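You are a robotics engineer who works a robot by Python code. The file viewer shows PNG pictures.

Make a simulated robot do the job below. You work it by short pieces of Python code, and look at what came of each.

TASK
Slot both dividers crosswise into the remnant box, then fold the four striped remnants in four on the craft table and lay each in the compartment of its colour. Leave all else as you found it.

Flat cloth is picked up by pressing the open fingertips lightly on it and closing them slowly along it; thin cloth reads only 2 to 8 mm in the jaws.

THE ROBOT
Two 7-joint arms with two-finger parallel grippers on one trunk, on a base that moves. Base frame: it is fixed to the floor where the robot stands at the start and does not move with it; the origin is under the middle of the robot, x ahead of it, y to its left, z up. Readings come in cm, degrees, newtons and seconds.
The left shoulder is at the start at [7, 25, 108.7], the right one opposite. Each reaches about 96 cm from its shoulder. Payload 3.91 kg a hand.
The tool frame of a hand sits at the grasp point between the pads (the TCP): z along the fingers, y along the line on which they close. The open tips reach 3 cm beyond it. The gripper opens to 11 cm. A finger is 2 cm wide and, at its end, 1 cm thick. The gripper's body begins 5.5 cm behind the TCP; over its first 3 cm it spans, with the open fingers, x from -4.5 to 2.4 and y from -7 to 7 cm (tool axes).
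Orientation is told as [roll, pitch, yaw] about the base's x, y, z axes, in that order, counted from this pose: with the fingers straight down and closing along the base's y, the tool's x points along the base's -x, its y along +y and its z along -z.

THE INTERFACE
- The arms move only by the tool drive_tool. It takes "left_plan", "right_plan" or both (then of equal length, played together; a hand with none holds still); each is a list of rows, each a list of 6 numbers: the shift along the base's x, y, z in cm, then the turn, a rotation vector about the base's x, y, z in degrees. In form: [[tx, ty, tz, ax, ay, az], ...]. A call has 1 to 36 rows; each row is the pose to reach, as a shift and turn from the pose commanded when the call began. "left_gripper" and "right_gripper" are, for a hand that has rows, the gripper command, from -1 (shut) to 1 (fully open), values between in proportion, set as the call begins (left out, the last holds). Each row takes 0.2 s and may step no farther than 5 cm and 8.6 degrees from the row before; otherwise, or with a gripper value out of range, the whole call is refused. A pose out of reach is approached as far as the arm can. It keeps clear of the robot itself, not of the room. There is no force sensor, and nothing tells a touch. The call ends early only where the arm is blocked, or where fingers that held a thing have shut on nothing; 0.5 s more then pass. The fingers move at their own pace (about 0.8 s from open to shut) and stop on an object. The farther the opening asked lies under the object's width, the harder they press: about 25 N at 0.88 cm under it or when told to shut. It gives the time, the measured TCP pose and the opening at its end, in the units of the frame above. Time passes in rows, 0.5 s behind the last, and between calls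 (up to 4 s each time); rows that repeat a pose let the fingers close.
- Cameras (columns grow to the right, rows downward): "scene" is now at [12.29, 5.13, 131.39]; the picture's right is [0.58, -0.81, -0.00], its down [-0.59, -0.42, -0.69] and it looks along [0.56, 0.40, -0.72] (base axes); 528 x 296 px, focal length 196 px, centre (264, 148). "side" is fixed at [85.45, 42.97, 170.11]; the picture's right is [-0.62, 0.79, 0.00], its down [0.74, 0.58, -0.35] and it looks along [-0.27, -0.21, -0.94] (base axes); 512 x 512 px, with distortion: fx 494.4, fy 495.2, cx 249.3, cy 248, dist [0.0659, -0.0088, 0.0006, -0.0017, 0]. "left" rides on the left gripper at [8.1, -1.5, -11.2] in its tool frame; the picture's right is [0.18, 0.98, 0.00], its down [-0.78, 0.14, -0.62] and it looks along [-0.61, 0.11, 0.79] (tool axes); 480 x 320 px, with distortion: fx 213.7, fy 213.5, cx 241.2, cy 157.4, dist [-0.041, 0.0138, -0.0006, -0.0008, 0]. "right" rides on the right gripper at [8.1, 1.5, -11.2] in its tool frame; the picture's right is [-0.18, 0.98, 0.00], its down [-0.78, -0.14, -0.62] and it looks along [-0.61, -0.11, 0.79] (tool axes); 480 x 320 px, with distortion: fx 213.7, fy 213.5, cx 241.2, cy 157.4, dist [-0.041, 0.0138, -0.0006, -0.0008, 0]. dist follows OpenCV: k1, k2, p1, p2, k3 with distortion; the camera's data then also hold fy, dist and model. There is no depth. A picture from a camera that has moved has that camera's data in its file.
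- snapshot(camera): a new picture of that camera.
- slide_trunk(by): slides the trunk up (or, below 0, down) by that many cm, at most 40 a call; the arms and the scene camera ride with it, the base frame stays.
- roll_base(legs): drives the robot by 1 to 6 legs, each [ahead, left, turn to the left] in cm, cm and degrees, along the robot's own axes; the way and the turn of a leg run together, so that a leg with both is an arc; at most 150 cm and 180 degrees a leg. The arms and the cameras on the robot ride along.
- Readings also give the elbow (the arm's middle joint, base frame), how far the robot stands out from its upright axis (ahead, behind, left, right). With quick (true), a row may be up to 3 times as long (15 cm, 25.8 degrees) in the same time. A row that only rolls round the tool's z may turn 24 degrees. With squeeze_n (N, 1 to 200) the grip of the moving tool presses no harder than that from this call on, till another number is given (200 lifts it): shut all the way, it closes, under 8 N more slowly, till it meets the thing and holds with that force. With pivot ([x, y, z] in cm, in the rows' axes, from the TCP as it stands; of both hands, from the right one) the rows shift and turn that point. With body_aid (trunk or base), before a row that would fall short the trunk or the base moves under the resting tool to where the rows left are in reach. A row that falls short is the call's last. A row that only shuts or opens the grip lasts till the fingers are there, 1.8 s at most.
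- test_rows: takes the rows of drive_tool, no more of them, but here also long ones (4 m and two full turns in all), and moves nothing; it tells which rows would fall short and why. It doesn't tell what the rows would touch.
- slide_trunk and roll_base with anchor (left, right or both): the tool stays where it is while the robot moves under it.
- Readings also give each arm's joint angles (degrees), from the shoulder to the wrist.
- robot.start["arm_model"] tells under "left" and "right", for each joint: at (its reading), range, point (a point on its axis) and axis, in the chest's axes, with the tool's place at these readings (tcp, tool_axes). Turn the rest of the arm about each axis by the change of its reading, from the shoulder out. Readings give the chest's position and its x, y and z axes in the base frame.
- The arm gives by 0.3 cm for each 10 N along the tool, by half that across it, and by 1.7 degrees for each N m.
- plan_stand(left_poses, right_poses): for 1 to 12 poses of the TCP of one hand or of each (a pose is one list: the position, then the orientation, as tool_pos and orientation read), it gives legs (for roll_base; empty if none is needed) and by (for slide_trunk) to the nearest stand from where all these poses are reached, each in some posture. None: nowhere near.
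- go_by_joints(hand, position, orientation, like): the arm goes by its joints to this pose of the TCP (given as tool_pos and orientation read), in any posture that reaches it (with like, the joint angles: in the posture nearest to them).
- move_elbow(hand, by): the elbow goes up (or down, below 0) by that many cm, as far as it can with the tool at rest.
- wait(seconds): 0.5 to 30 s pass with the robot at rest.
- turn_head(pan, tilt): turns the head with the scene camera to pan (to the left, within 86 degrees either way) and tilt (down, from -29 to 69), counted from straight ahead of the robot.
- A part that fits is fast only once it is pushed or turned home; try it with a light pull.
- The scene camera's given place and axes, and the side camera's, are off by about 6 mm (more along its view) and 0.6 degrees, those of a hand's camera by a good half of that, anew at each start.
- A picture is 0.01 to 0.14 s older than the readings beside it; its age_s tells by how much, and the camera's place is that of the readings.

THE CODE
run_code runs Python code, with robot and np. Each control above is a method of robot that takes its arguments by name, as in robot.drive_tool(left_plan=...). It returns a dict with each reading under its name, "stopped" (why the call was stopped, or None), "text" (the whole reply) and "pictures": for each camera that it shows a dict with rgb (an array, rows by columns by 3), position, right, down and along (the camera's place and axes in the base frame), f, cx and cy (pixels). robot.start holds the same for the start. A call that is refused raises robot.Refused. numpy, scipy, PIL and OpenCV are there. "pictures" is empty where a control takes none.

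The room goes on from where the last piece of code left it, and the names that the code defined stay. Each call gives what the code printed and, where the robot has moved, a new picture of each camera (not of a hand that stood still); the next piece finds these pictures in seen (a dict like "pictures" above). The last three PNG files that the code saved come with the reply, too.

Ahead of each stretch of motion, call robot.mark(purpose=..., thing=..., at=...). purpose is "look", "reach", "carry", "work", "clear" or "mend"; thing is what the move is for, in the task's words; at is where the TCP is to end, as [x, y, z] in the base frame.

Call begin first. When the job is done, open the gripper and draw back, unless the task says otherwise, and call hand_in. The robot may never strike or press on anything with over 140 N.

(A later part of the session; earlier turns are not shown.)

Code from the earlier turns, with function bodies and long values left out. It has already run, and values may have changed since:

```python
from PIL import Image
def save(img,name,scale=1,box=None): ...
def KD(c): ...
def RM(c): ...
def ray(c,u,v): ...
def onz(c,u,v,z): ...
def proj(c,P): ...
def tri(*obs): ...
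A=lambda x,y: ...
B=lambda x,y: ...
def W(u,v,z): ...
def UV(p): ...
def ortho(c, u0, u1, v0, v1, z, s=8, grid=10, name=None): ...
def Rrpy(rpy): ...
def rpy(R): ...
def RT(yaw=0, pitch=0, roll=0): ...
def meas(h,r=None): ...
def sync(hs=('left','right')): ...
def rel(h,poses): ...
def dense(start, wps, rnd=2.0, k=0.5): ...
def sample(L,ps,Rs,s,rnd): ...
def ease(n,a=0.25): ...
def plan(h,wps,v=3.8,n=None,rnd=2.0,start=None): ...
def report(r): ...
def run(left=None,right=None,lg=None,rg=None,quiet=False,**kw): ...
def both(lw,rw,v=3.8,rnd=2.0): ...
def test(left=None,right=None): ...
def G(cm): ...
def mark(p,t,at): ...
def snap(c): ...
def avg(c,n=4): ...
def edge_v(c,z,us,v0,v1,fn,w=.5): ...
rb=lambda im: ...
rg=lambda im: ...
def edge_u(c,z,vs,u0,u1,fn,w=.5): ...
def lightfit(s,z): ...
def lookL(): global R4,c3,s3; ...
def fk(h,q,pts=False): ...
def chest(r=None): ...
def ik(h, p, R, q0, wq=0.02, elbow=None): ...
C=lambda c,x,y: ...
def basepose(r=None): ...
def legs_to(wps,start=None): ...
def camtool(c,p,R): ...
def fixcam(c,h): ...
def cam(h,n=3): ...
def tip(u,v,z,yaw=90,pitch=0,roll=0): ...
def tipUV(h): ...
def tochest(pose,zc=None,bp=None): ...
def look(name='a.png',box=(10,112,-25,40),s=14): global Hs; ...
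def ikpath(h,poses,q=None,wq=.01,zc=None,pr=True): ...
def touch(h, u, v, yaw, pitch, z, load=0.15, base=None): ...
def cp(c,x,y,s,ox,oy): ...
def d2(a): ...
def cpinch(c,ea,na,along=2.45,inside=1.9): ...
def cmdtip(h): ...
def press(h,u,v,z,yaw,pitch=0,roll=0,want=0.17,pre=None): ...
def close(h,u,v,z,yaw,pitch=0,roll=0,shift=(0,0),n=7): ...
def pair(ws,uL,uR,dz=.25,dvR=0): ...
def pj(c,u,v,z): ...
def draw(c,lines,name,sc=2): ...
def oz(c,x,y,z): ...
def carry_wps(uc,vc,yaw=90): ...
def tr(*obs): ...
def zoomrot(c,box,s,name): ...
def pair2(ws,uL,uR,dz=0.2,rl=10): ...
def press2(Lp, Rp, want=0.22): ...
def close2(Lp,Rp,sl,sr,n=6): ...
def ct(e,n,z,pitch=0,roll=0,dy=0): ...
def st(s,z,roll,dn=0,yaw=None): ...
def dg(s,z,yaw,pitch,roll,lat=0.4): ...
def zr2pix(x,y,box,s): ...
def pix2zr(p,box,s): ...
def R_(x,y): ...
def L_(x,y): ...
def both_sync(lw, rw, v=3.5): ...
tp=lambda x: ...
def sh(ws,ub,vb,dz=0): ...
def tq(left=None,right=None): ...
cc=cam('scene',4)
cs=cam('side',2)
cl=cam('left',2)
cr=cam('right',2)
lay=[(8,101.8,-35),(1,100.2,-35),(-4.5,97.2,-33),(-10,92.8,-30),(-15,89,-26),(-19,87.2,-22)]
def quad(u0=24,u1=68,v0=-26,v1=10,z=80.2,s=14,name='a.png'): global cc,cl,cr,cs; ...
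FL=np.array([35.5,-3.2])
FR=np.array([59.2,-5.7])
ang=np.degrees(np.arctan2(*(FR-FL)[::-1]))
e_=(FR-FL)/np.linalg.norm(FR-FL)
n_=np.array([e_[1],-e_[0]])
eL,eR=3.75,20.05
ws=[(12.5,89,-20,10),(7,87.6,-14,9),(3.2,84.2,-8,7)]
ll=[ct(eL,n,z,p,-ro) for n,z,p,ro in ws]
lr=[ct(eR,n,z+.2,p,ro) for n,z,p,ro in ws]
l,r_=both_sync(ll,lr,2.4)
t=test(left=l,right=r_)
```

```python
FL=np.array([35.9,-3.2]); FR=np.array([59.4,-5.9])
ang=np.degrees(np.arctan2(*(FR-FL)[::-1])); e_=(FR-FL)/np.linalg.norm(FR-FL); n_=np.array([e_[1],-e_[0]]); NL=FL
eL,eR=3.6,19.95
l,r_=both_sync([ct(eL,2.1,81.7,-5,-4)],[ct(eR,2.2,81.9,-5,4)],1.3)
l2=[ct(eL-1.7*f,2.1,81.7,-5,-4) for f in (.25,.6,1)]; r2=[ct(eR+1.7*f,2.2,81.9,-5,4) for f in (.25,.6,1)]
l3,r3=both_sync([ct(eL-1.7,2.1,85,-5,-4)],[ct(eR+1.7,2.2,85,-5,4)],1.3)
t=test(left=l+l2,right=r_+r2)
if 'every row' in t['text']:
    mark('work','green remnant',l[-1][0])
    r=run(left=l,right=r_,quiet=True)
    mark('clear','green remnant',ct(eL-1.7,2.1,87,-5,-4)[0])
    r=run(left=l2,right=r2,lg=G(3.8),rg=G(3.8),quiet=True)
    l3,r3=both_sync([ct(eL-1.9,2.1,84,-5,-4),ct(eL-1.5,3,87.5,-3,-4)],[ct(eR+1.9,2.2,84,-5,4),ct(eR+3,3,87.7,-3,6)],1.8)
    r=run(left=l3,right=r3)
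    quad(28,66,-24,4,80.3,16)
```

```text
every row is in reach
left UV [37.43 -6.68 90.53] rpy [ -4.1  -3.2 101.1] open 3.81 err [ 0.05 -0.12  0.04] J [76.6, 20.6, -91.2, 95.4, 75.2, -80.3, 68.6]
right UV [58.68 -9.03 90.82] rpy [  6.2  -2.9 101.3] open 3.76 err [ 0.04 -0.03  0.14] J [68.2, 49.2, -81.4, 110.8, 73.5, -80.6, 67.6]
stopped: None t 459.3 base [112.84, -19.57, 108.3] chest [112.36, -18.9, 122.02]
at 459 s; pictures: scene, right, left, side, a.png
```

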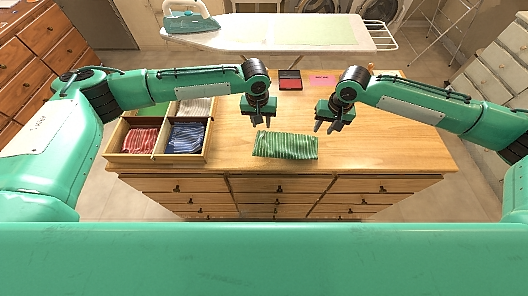

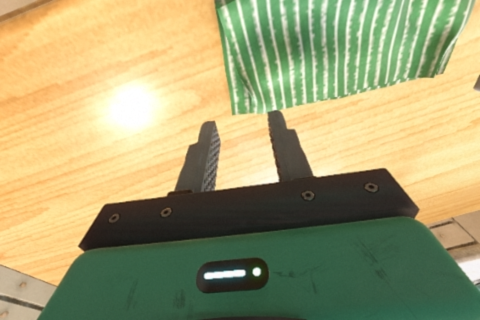

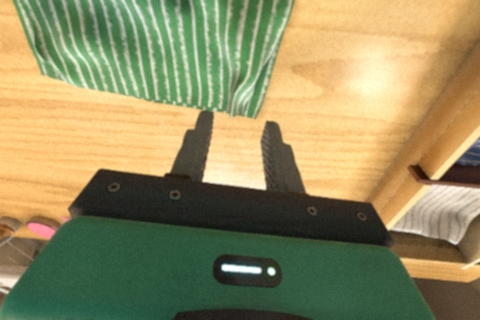

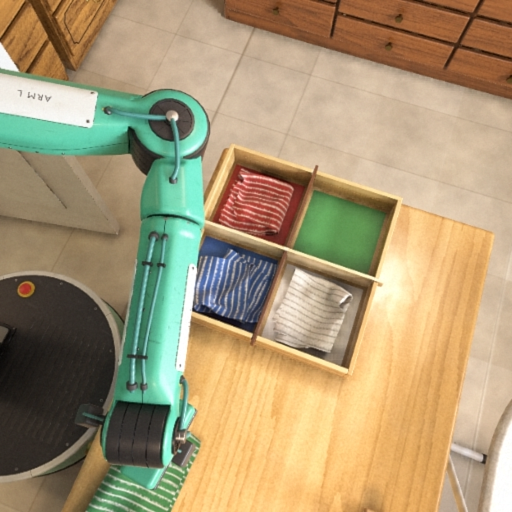

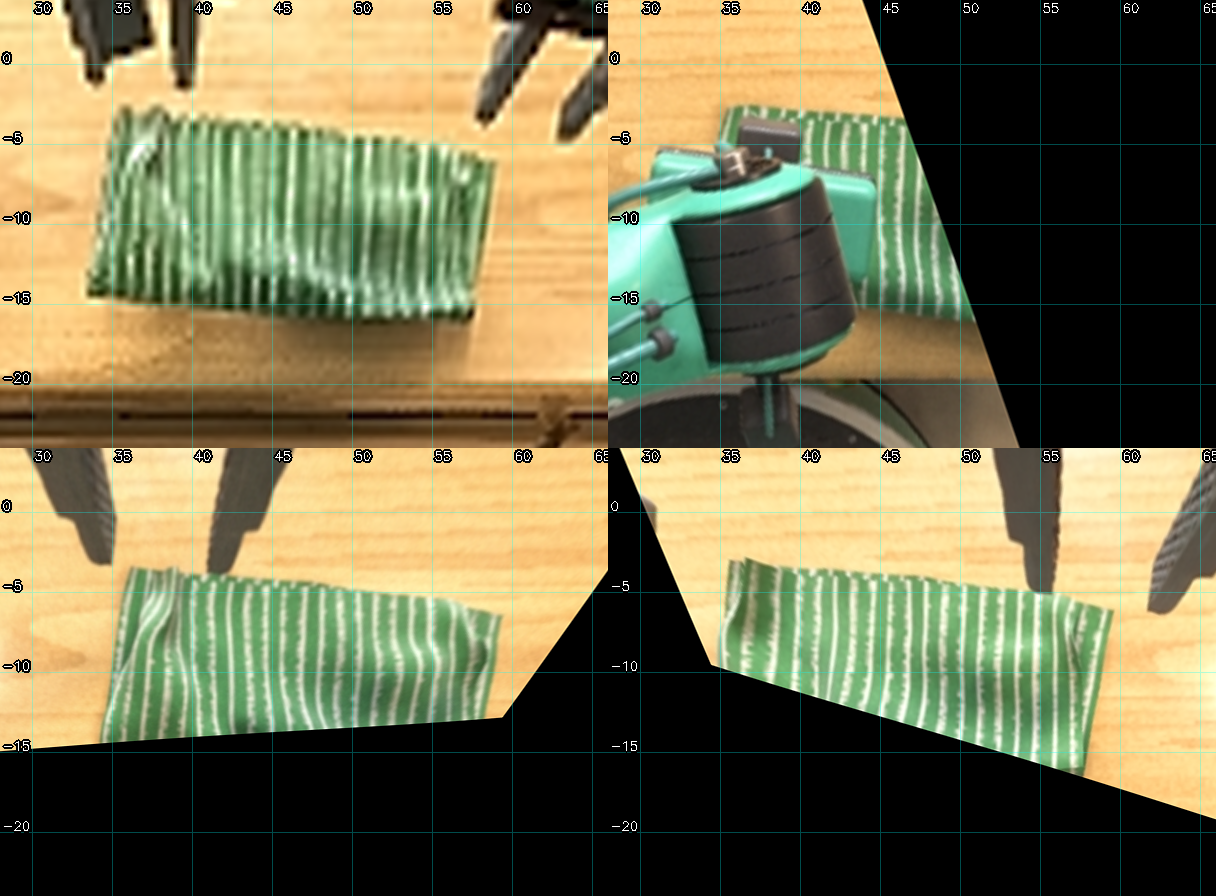

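```python
zoomrot(cl,(170,0,320,130),7,'a.png'); zoomrot(cr,(190,0,340,130),7,'b.png')
print(cl['rgb'].shape)
```

```text
(320, 480, 3)
at 459 s; pictures: a.png, b.png
```

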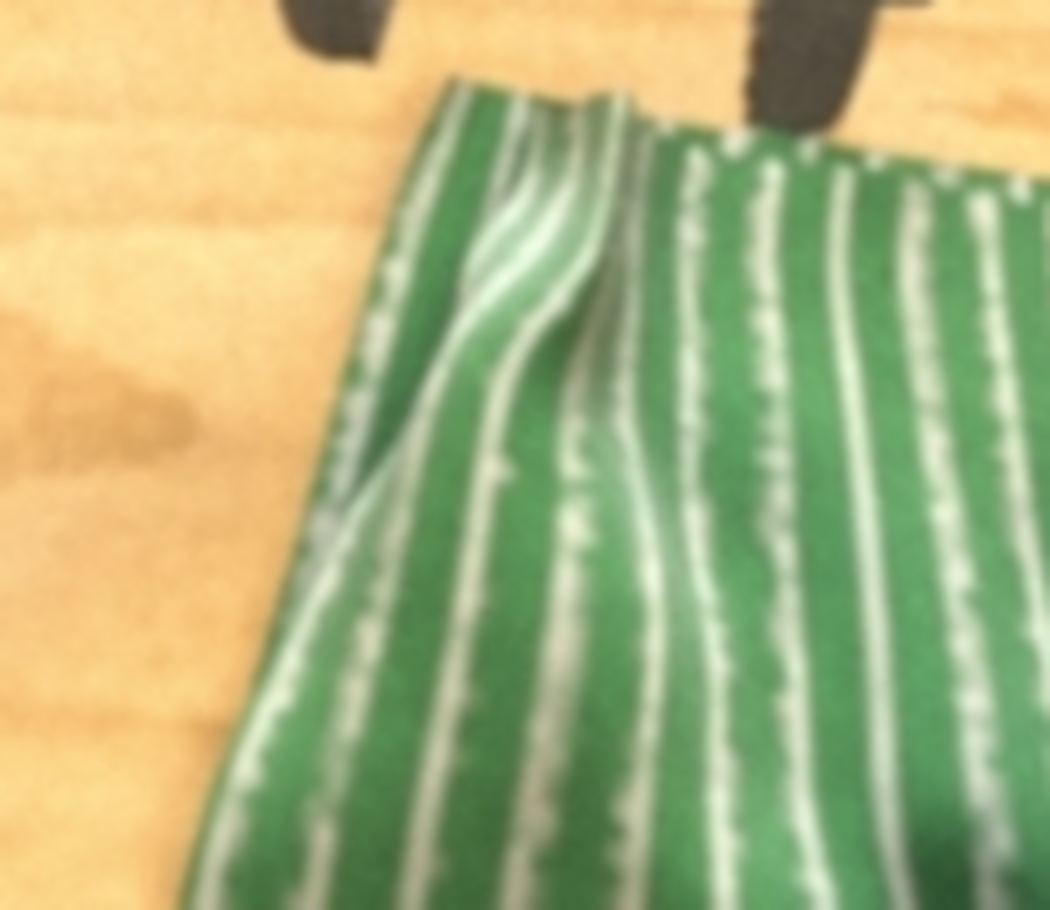

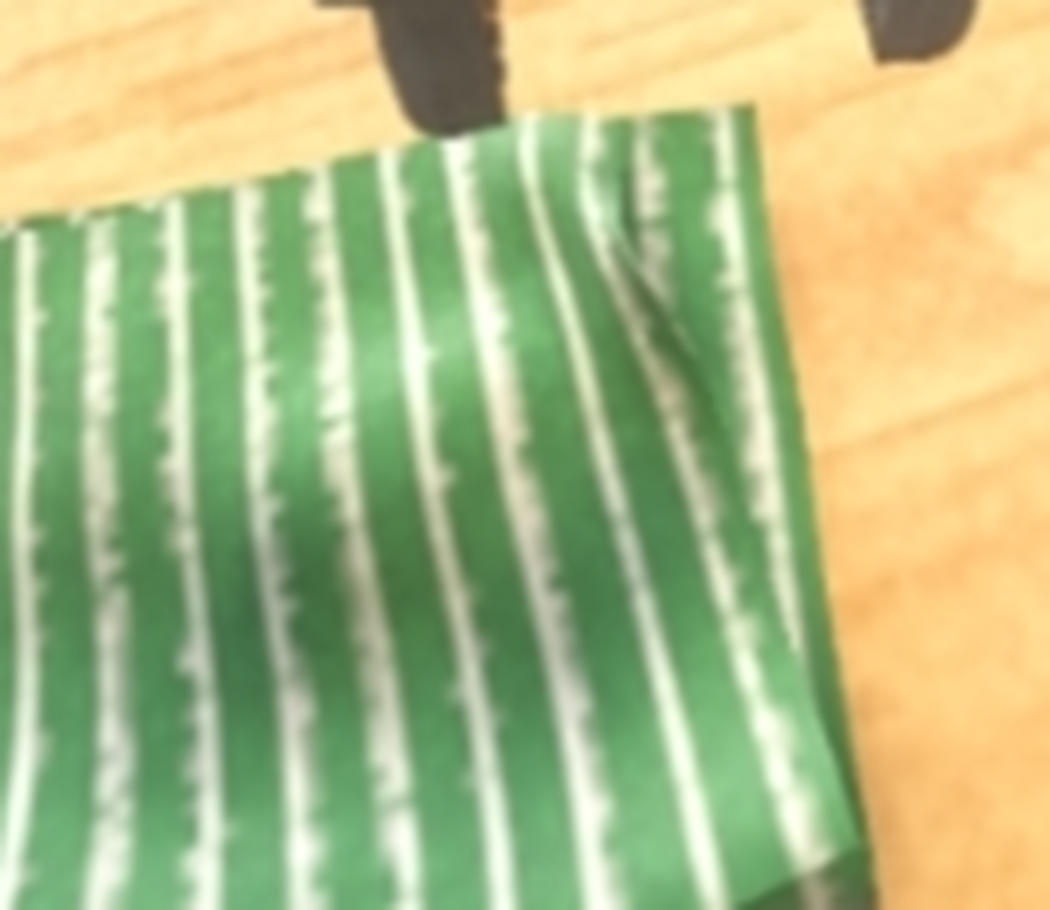

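```python
M0=np.array([35.15,-9.0]); M1=np.array([58.6,-11.3]); Ls=np.linalg.norm(M1-M0); a_=(M1-M0)/Ls; fy=90+np.degrees(np.arctan2(a_[1],a_[0])); print(Ls,fy)
sg=Ls+0.6-1.95
mark('reach','green remnant',st(sg,79.9,2)[0])
ll=[st(10,88,-1,1.5),st(sg-2,86.5,2,0),st(sg,84,2,0)]
lr=[tip(67,-9,89.5,86,-2,12),tip(76,-10,91,88,0,20),tip(79,-10,91.5,90,0,24)]
l,r_=both_sync(ll,lr,3.4)
t=test(left=l+[st(sg,79.9,2)],right=r_+[r_[-1]])
if 'every row' in t['text']:
    r=run(left=l,right=r_,lg=G(3.9))
    cl=cam('left',3); ortho(cl,44,66,-20,0,80.3,40,2,'a.png')
```

```text
23.562523209537645 84.39828806919063
every row is in reach
left UV [ 57.37 -11.26  87.06] rpy [  2.   -0.1 102.2] open 3.81 err [ 0.03 -0.07  0.06] J [74.4, -9.8, -95.2, 71.0, 75.4, -84.6, 76.7]
right UV [ 80.27 -10.04  94.3 ] rpy [ 24.1   0.  107.8] open 3.76 err [ 0.06 -0.02  0.06] J [63.3, 74.8, -72.8, 99.5, 104.4, -73.3, 19.6]
stopped: None t 461.5 base [112.84, -19.57, 108.3] chest [112.58, -18.92, 122.06]
at 461 s; pictures: scene, right, left, side, a.png
```

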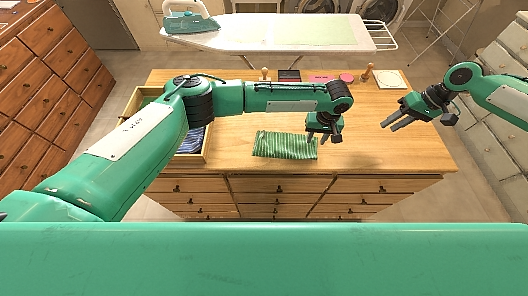

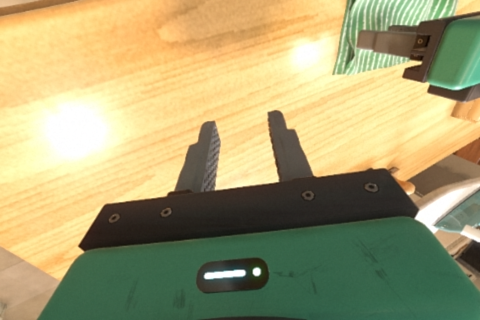

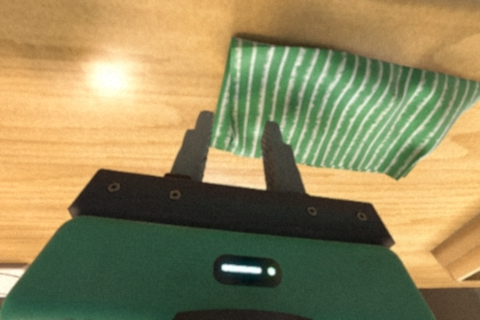

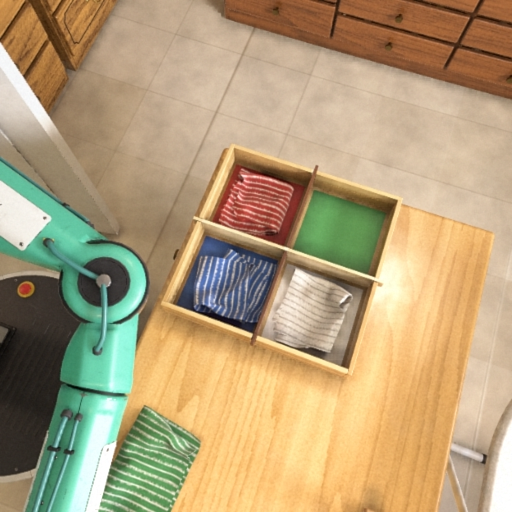

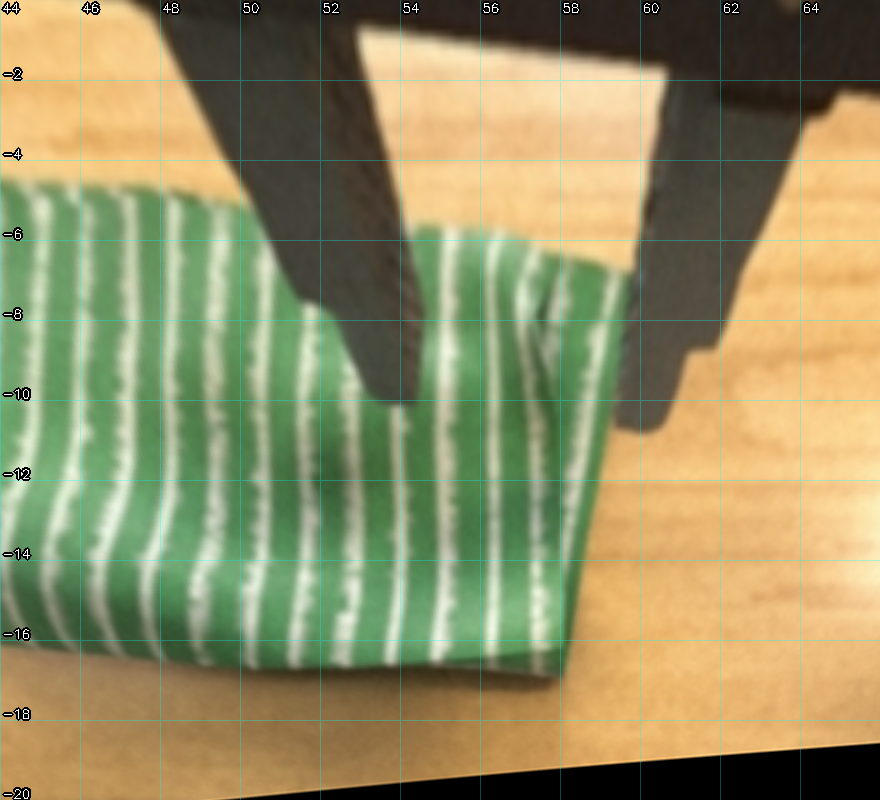

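```python
P=(57.75,-11.7,79.9,83,0,2)
mark('reach','green remnant',tip(*P)[0])
w=plan('left',[tip(57.75,-11.7,82,83,0,2),tip(57.75,-11.7,80.7,83,0,2)],v=1.8)+[tip(57.75,-11.7,80.25,83,0,2),tip(*P)]
r=run(left=w); print(tipUV('left'))
cl=cam('left',3); zoomrot(cl,(150,40,330,160),6,'a.png')
```

```text
left UV [ 57.89 -11.84  83.12] rpy [  1.9   0.  100.9] open 3.78 err [ 0.08 -0.11  0.22] J [70.9, -11.2, -97.1, 67.8, 73.0, -81.9, 74.6]
right UV [ 80.21 -10.07  94.36] rpy [ 24.    0.  107.8] open 3.76 err [ 0.01 -0.07  0.12] J [63.3, 74.7, -72.9, 99.5, 104.3, -73.3, 19.7]
stopped: None t 462.6 base [112.84, -19.57, 108.3] chest [112.58, -19.0, 122.1]
[ 57.79 -11.83  80.12]
at 463 s; pictures: scene, left, side, a.png
```

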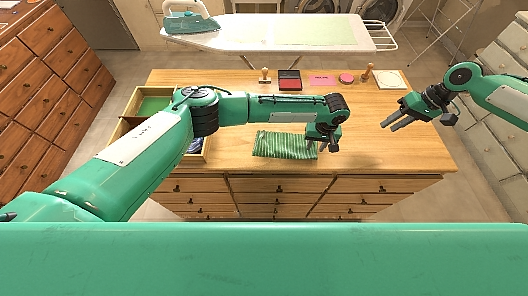

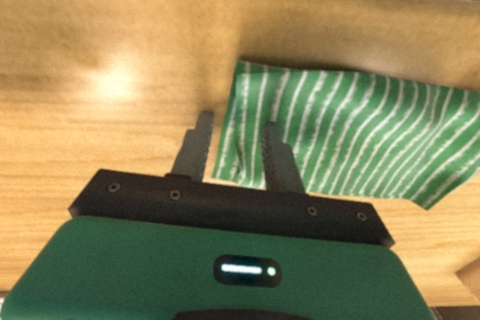

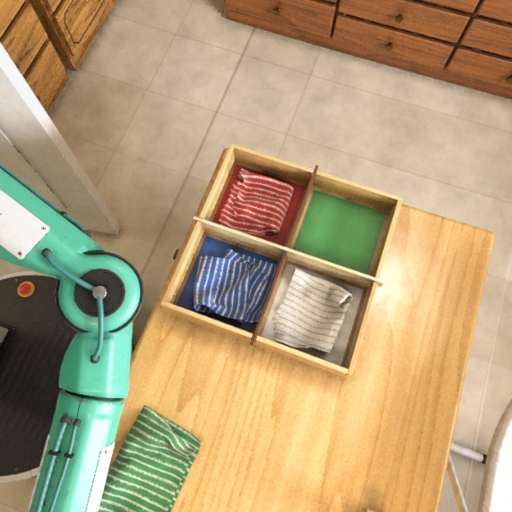

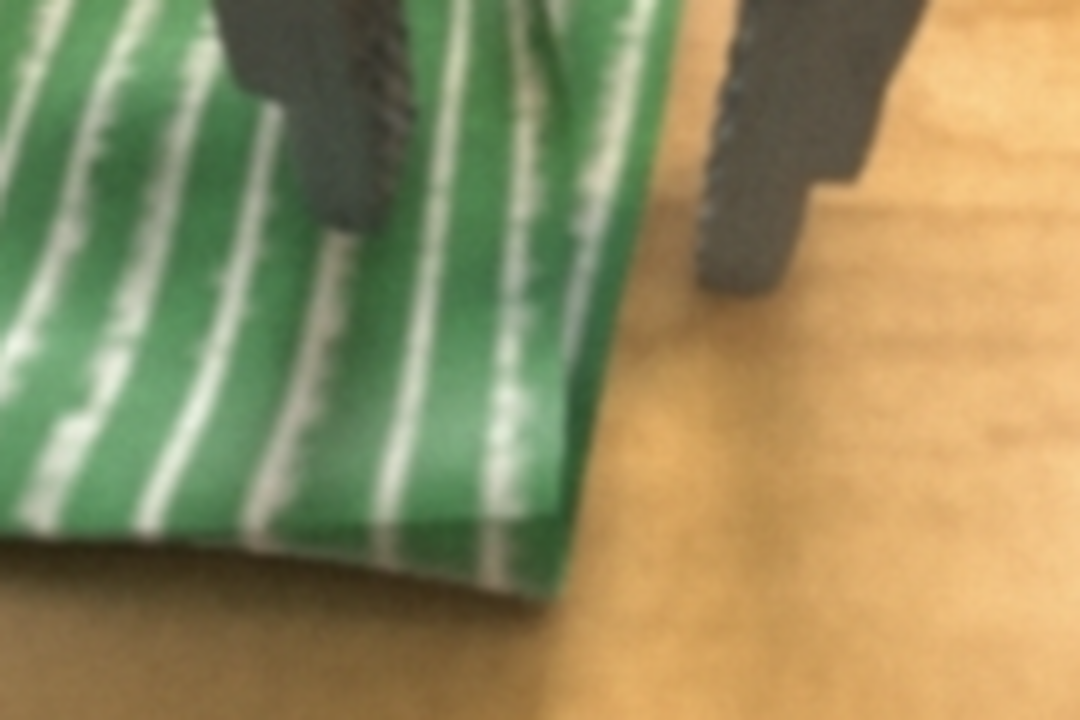

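```python
mark('work','green remnant',tip(56.1,-11.5,79.95,83,0,2)[0])
r=close('left',57.75,-11.7,79.92,83,0,2,shift=(-1.65,0.2),n=7)
print(tipUV('left'))
cl=cam('left',3); cr=cam('right',3); zoomrot(cl,(130,20,370,180),5,'a.png'); zoomrot(cr,(310,0,440,90),9,'b.png')
```

```text
left opening 1.47 0.33
[ 56.21 -11.59  80.18]
at 465 s; pictures: scene, left, side, a.png, b.png
```

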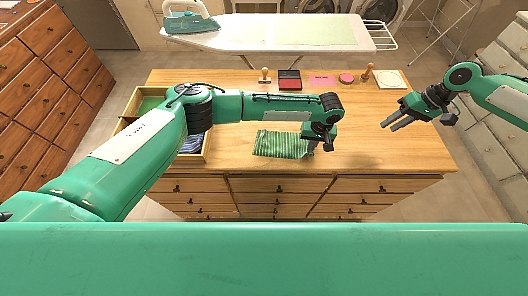

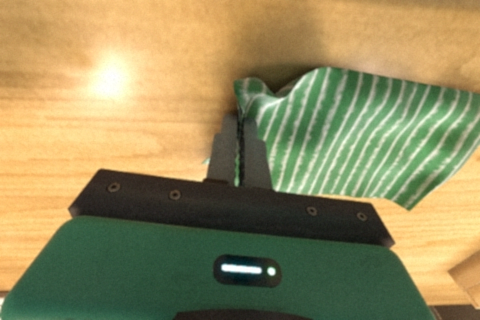

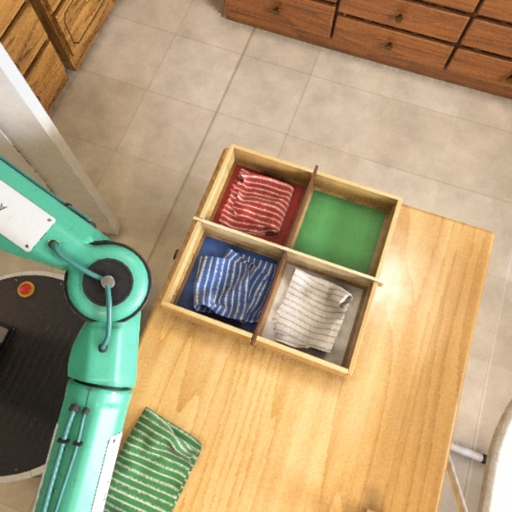

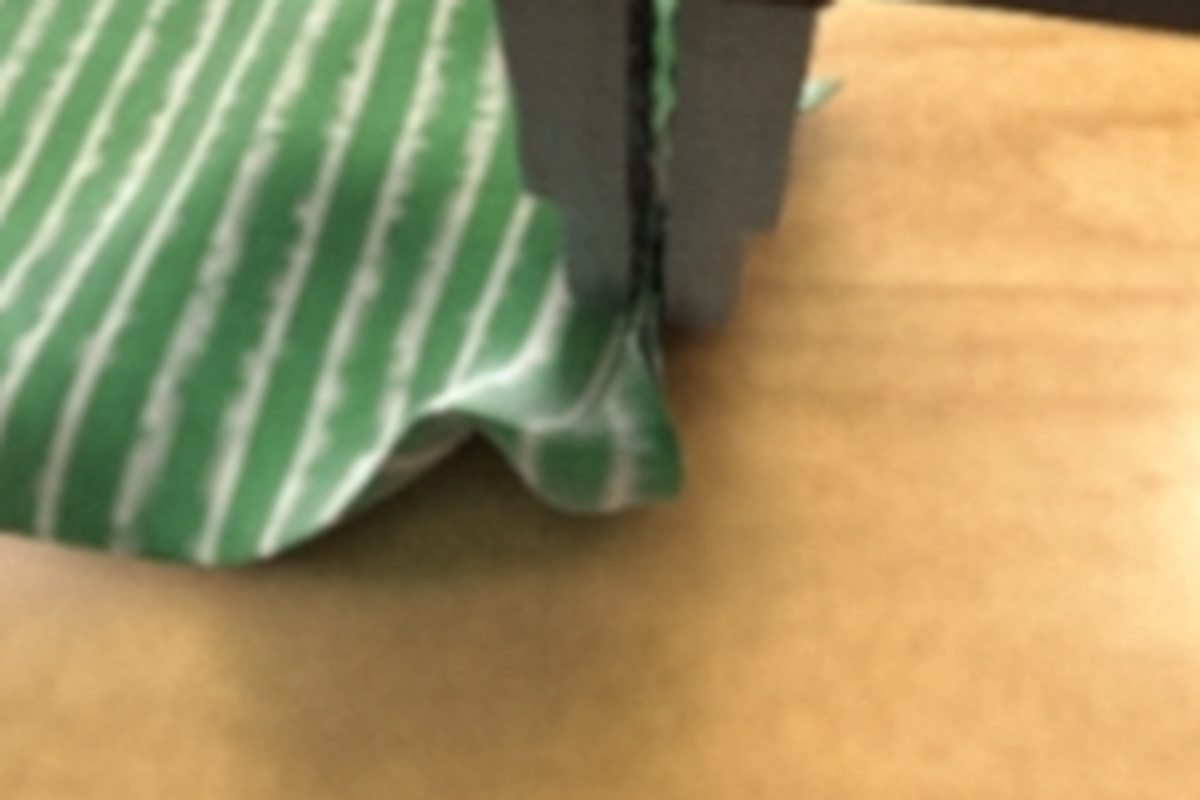

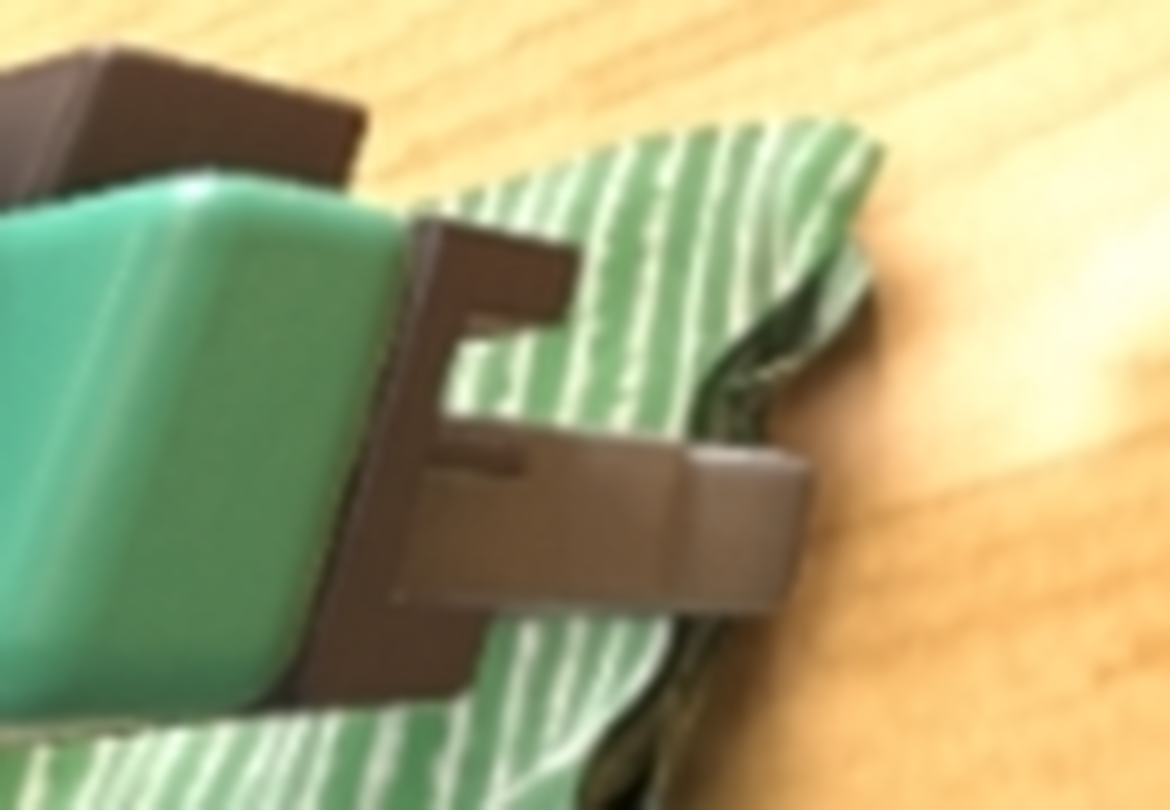

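```python
M0=np.array([35.15,-9.0]); M1=np.array([58.9,-11.9]); a_=(M1-M0)/np.linalg.norm(M1-M0); fy=82.5
w=plan('left',[st(20.7,83,0),st(17.5,87,-10),st(12.7,88.4,-20),st(7.9,87,-30),st(5.4,84.9,-36)],v=2.6)
t=test(left=w+[st(3.3,82.9,-42),st(-0.3,82.9,-42)])
if 'every row' in t['text']:
    mark('work','green remnant',st(3.3,82.9,-42)[0])
    r=run(left=w)
    quad(26,60,-24,4,80.3,16)
    zoomrot(cl,(60,0,400,220),3.2,'b.png'); zoomrot(cr,(330,0,480,110),7,'c.png')
```

```text
every row is in reach
left UV [38.74 -9.48 87.37] rpy [-36.   -0.1 100.2] open 0.24 err [-0.01 -0.06  0.04] J [61.4, 30.3, -81.0, 98.1, 86.0, -57.4, 51.8]
right UV [ 80.26 -10.05  94.31] rpy [ 24.    0.  107.8] open 3.76 err [ 0.05 -0.03  0.07] J [63.3, 74.8, -72.9, 99.4, 104.4, -73.3, 19.5]
stopped: None t 467.9 base [112.85, -19.57, 108.3] chest [112.43, -18.95, 122.02]
at 468 s; pictures: scene, left, side, a.png, b.png, c.png
```

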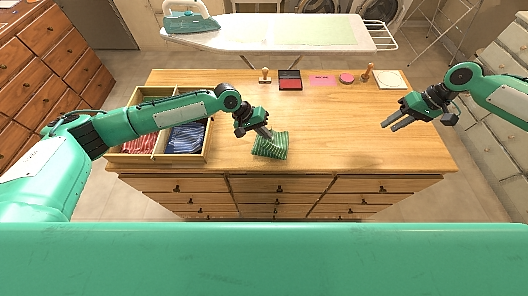

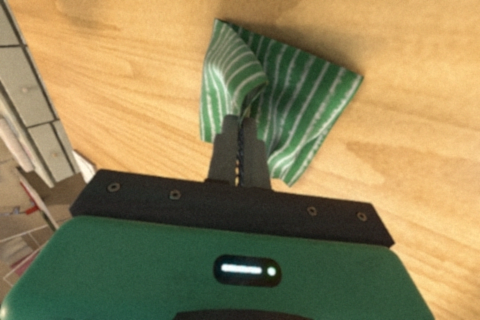

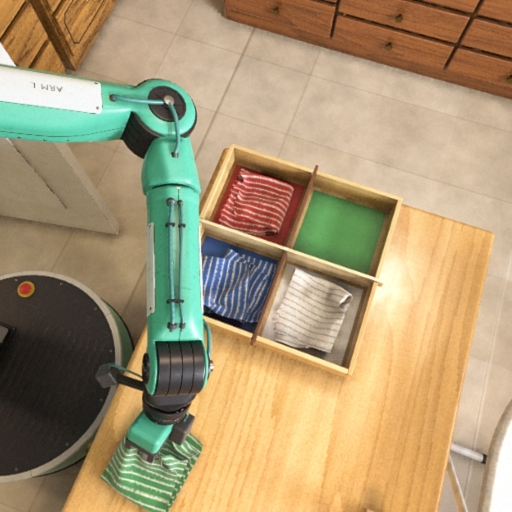

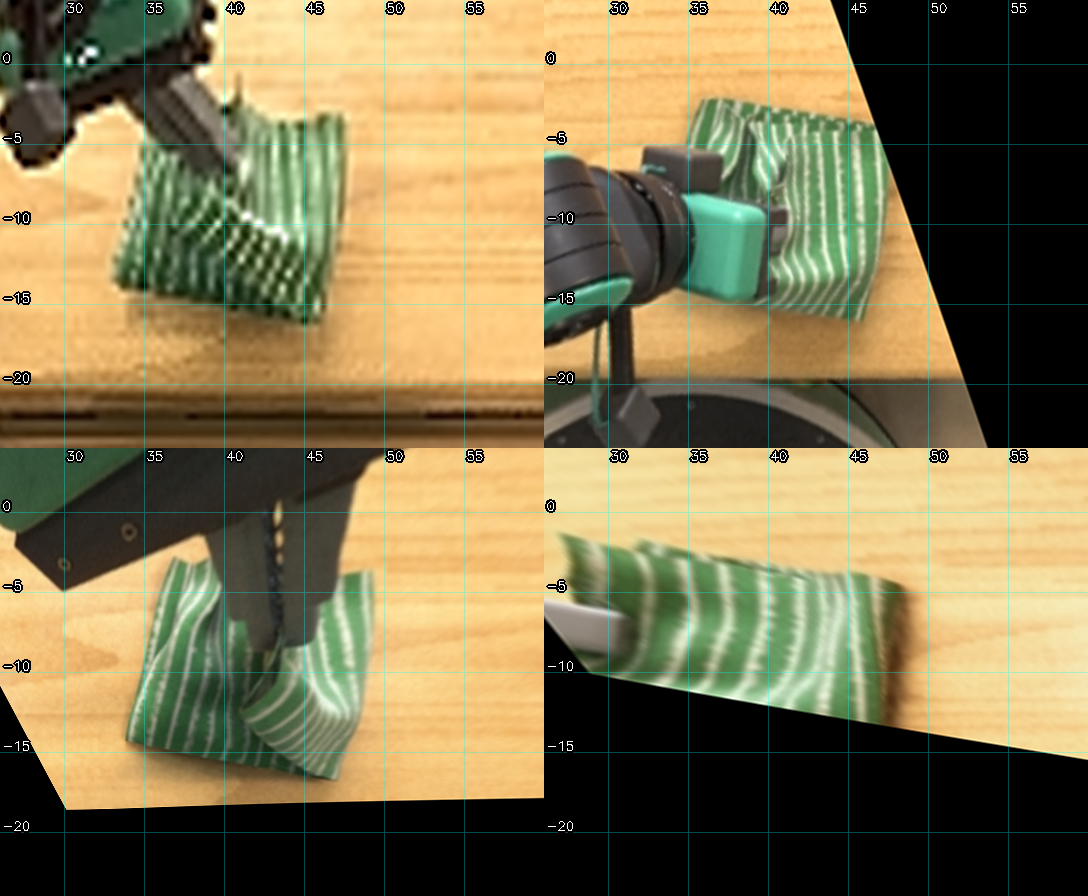

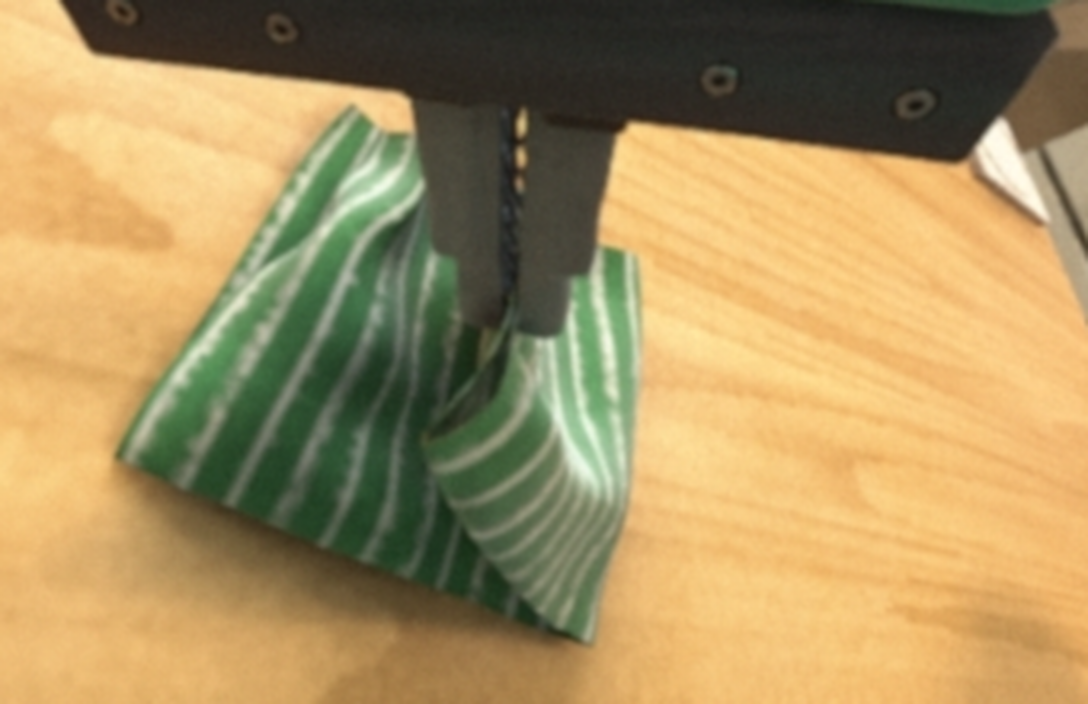

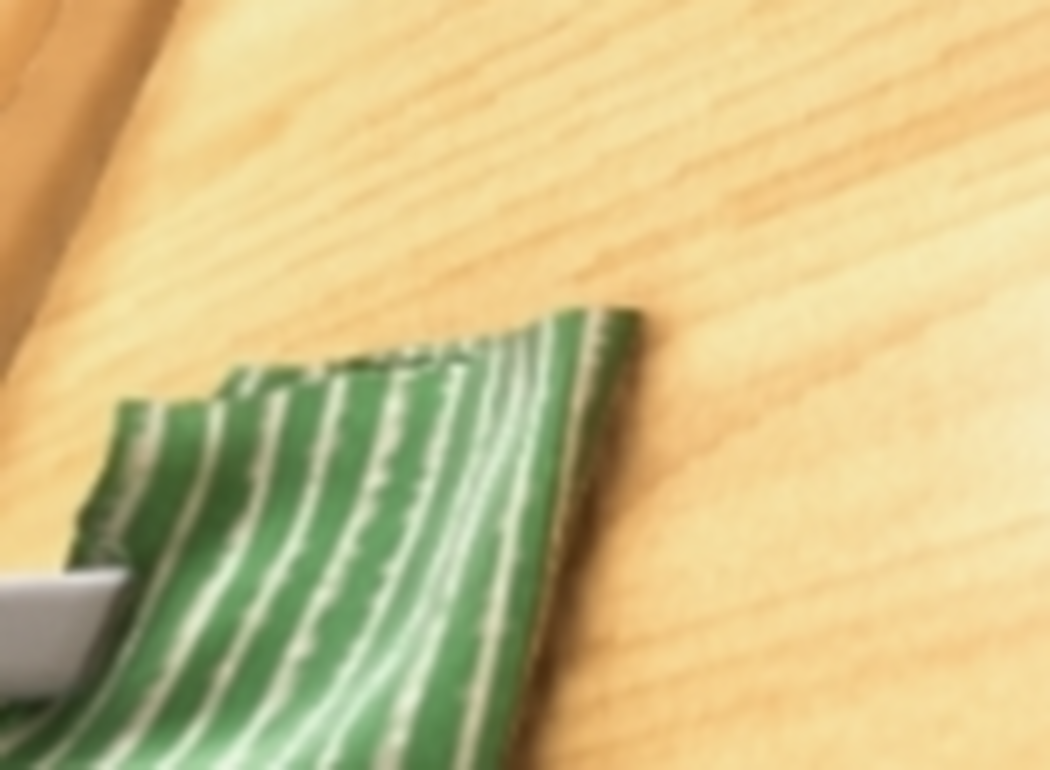

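```python
M0=np.array([35.35,-8.55]); a_=d2(-11); fy=78.5
w=plan('left',[st(3.25,82.9,-42)],v=1.3)
w2=[st(3.25,82.9,-42),st(2.9,82.9,-42),st(1.8,82.9,-42),st(0.5,83.0,-42)]+plan('left',[st(-0.6,84,-40),st(-0.5,88.5,-25)],v=2.2,start=st(0.5,83.0,-42))
t=test(left=w+w2)
if 'every row' in t['text']:
    r=run(left=w,quiet=True)
    mark('clear','green remnant',st(-0.5,88.5,-25)[0])
    r=run(left=w2,lg=G(2.8))
    quad(26,60,-24,4,80.6,16)
    zoomrot(cl,(60,0,400,220),3.2,'b.png'); zoomrot(cr,(330,0,480,110),7,'c.png')
```

```text
every row is in reach
left UV [33.64 -8.3  91.24] rpy [-25.1   0.   96.5] open 2.84 err [ 0.06 -0.09  0.02] J [68.6, 33.2, -82.1, 100.1, 87.1, -68.9, 51.3]
right UV [ 80.24 -10.04  94.29] rpy [ 24.    0.  107.8] open 3.76 err [ 0.03 -0.03  0.05] J [63.2, 74.7, -72.9, 99.3, 104.4, -73.2, 19.4]
stopped: None t 471.7 base [112.85, -19.57, 108.3] chest [112.44, -18.96, 122.17]
at 472 s; pictures: scene, left, side, a.png, b.png, c.png
```

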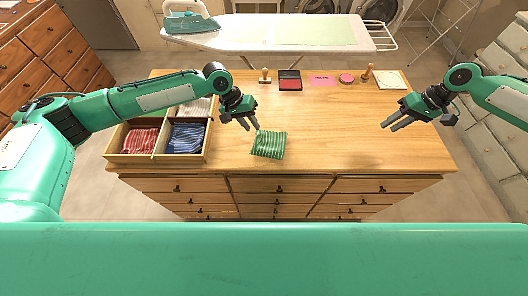

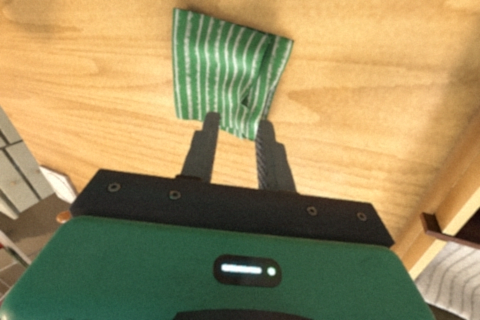

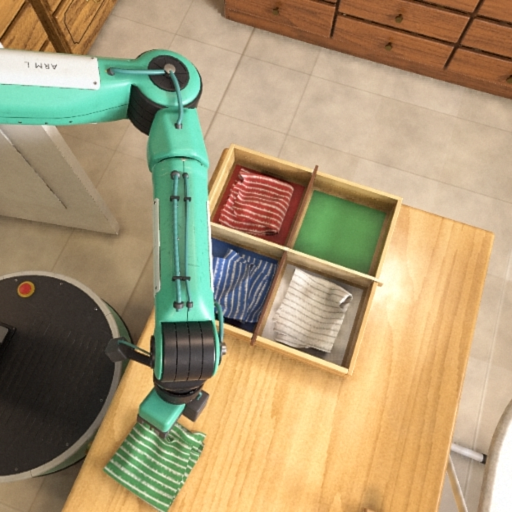

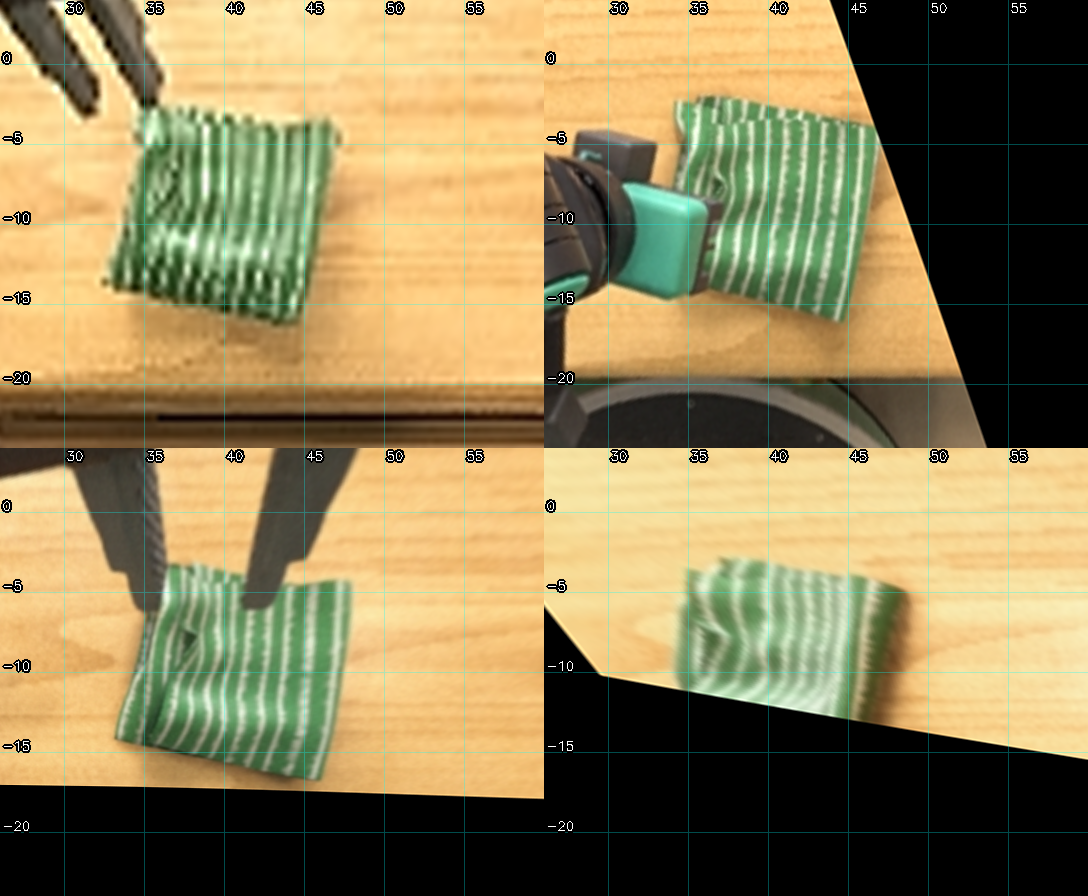

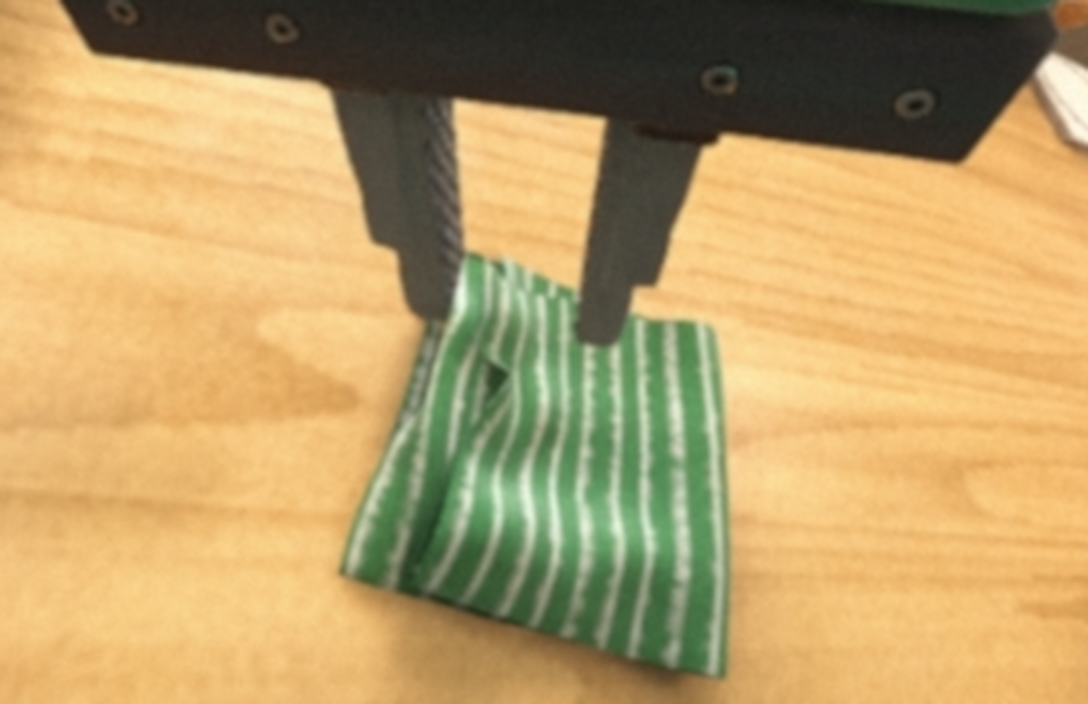

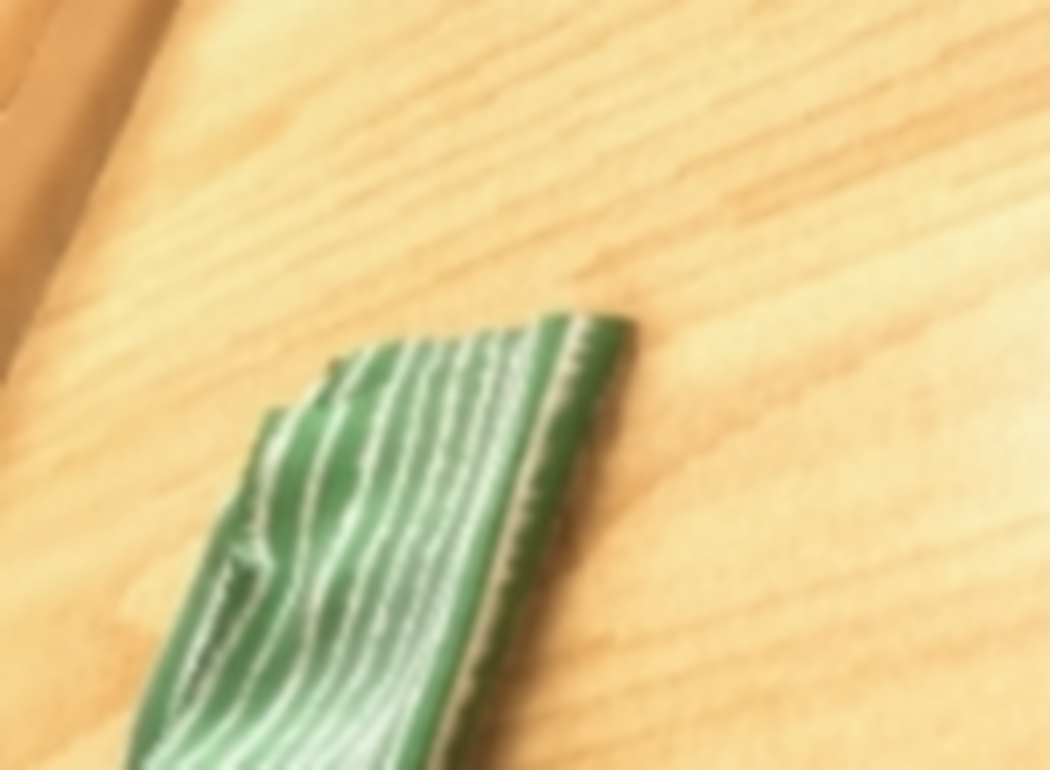

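```python
w=plan('left',[tip(39.5,-2.2,87,86,0,-7),tip(41.2,-0.9,83.5,88,0,0),tip(41.2,-0.9,80.6,88,0,0)],v=2.6)+[tip(41.2,-1.0,80.2,88,0,0),tip(41.2,-1.3,80.05,88,0,0)]
w2=plan('left',[tip(41.0,-10.8,80.05,90,0,0)],v=1.3,start=w[-1])
t=test(left=w+w2)
if 'every row' in t['text']:
    mark('reach','green remnant',w[-1][0])
    r=run(left=w,lg=G(6.0),quiet=True); print(tipUV('left'))
    cl=cam('left',2); zoomrot(cl,(60,0,400,220),3.2,'c.png')
    if abs(tipUV('left')[2]-80.1)<0.3:
        mark('carry','green remnant',w2[-1][0])
        r=run(left=w2); print(tipUV('left'))
        quad(26,60,-30,-2,80.6,16)
        zoomrot(cl,(60,0,400,220),3.2,'b.png')
```

```text
every row is in reach
[41.18 -1.38 80.07]
left UV [ 41.   -10.95  83.14] rpy [  0.1  -0.1 107.5] open 6.05 err [ 0.04 -0.14  0.09] J [71.1, 13.8, -96.1, 92.0, 70.7, -80.3, 80.2]
right UV [ 80.25 -10.04  94.31] rpy [ 24.    0.  107.8] open 3.76 err [ 0.04 -0.03  0.07] J [63.2, 74.7, -72.9, 99.4, 104.4, -73.3, 19.6]
stopped: None t 476.4 base [112.84, -19.57, 108.3] chest [112.5, -18.94, 122.11]
[ 40.99 -10.94  80.14]
at 476 s; pictures: scene, left, side, c.png, a.png, b.png
```

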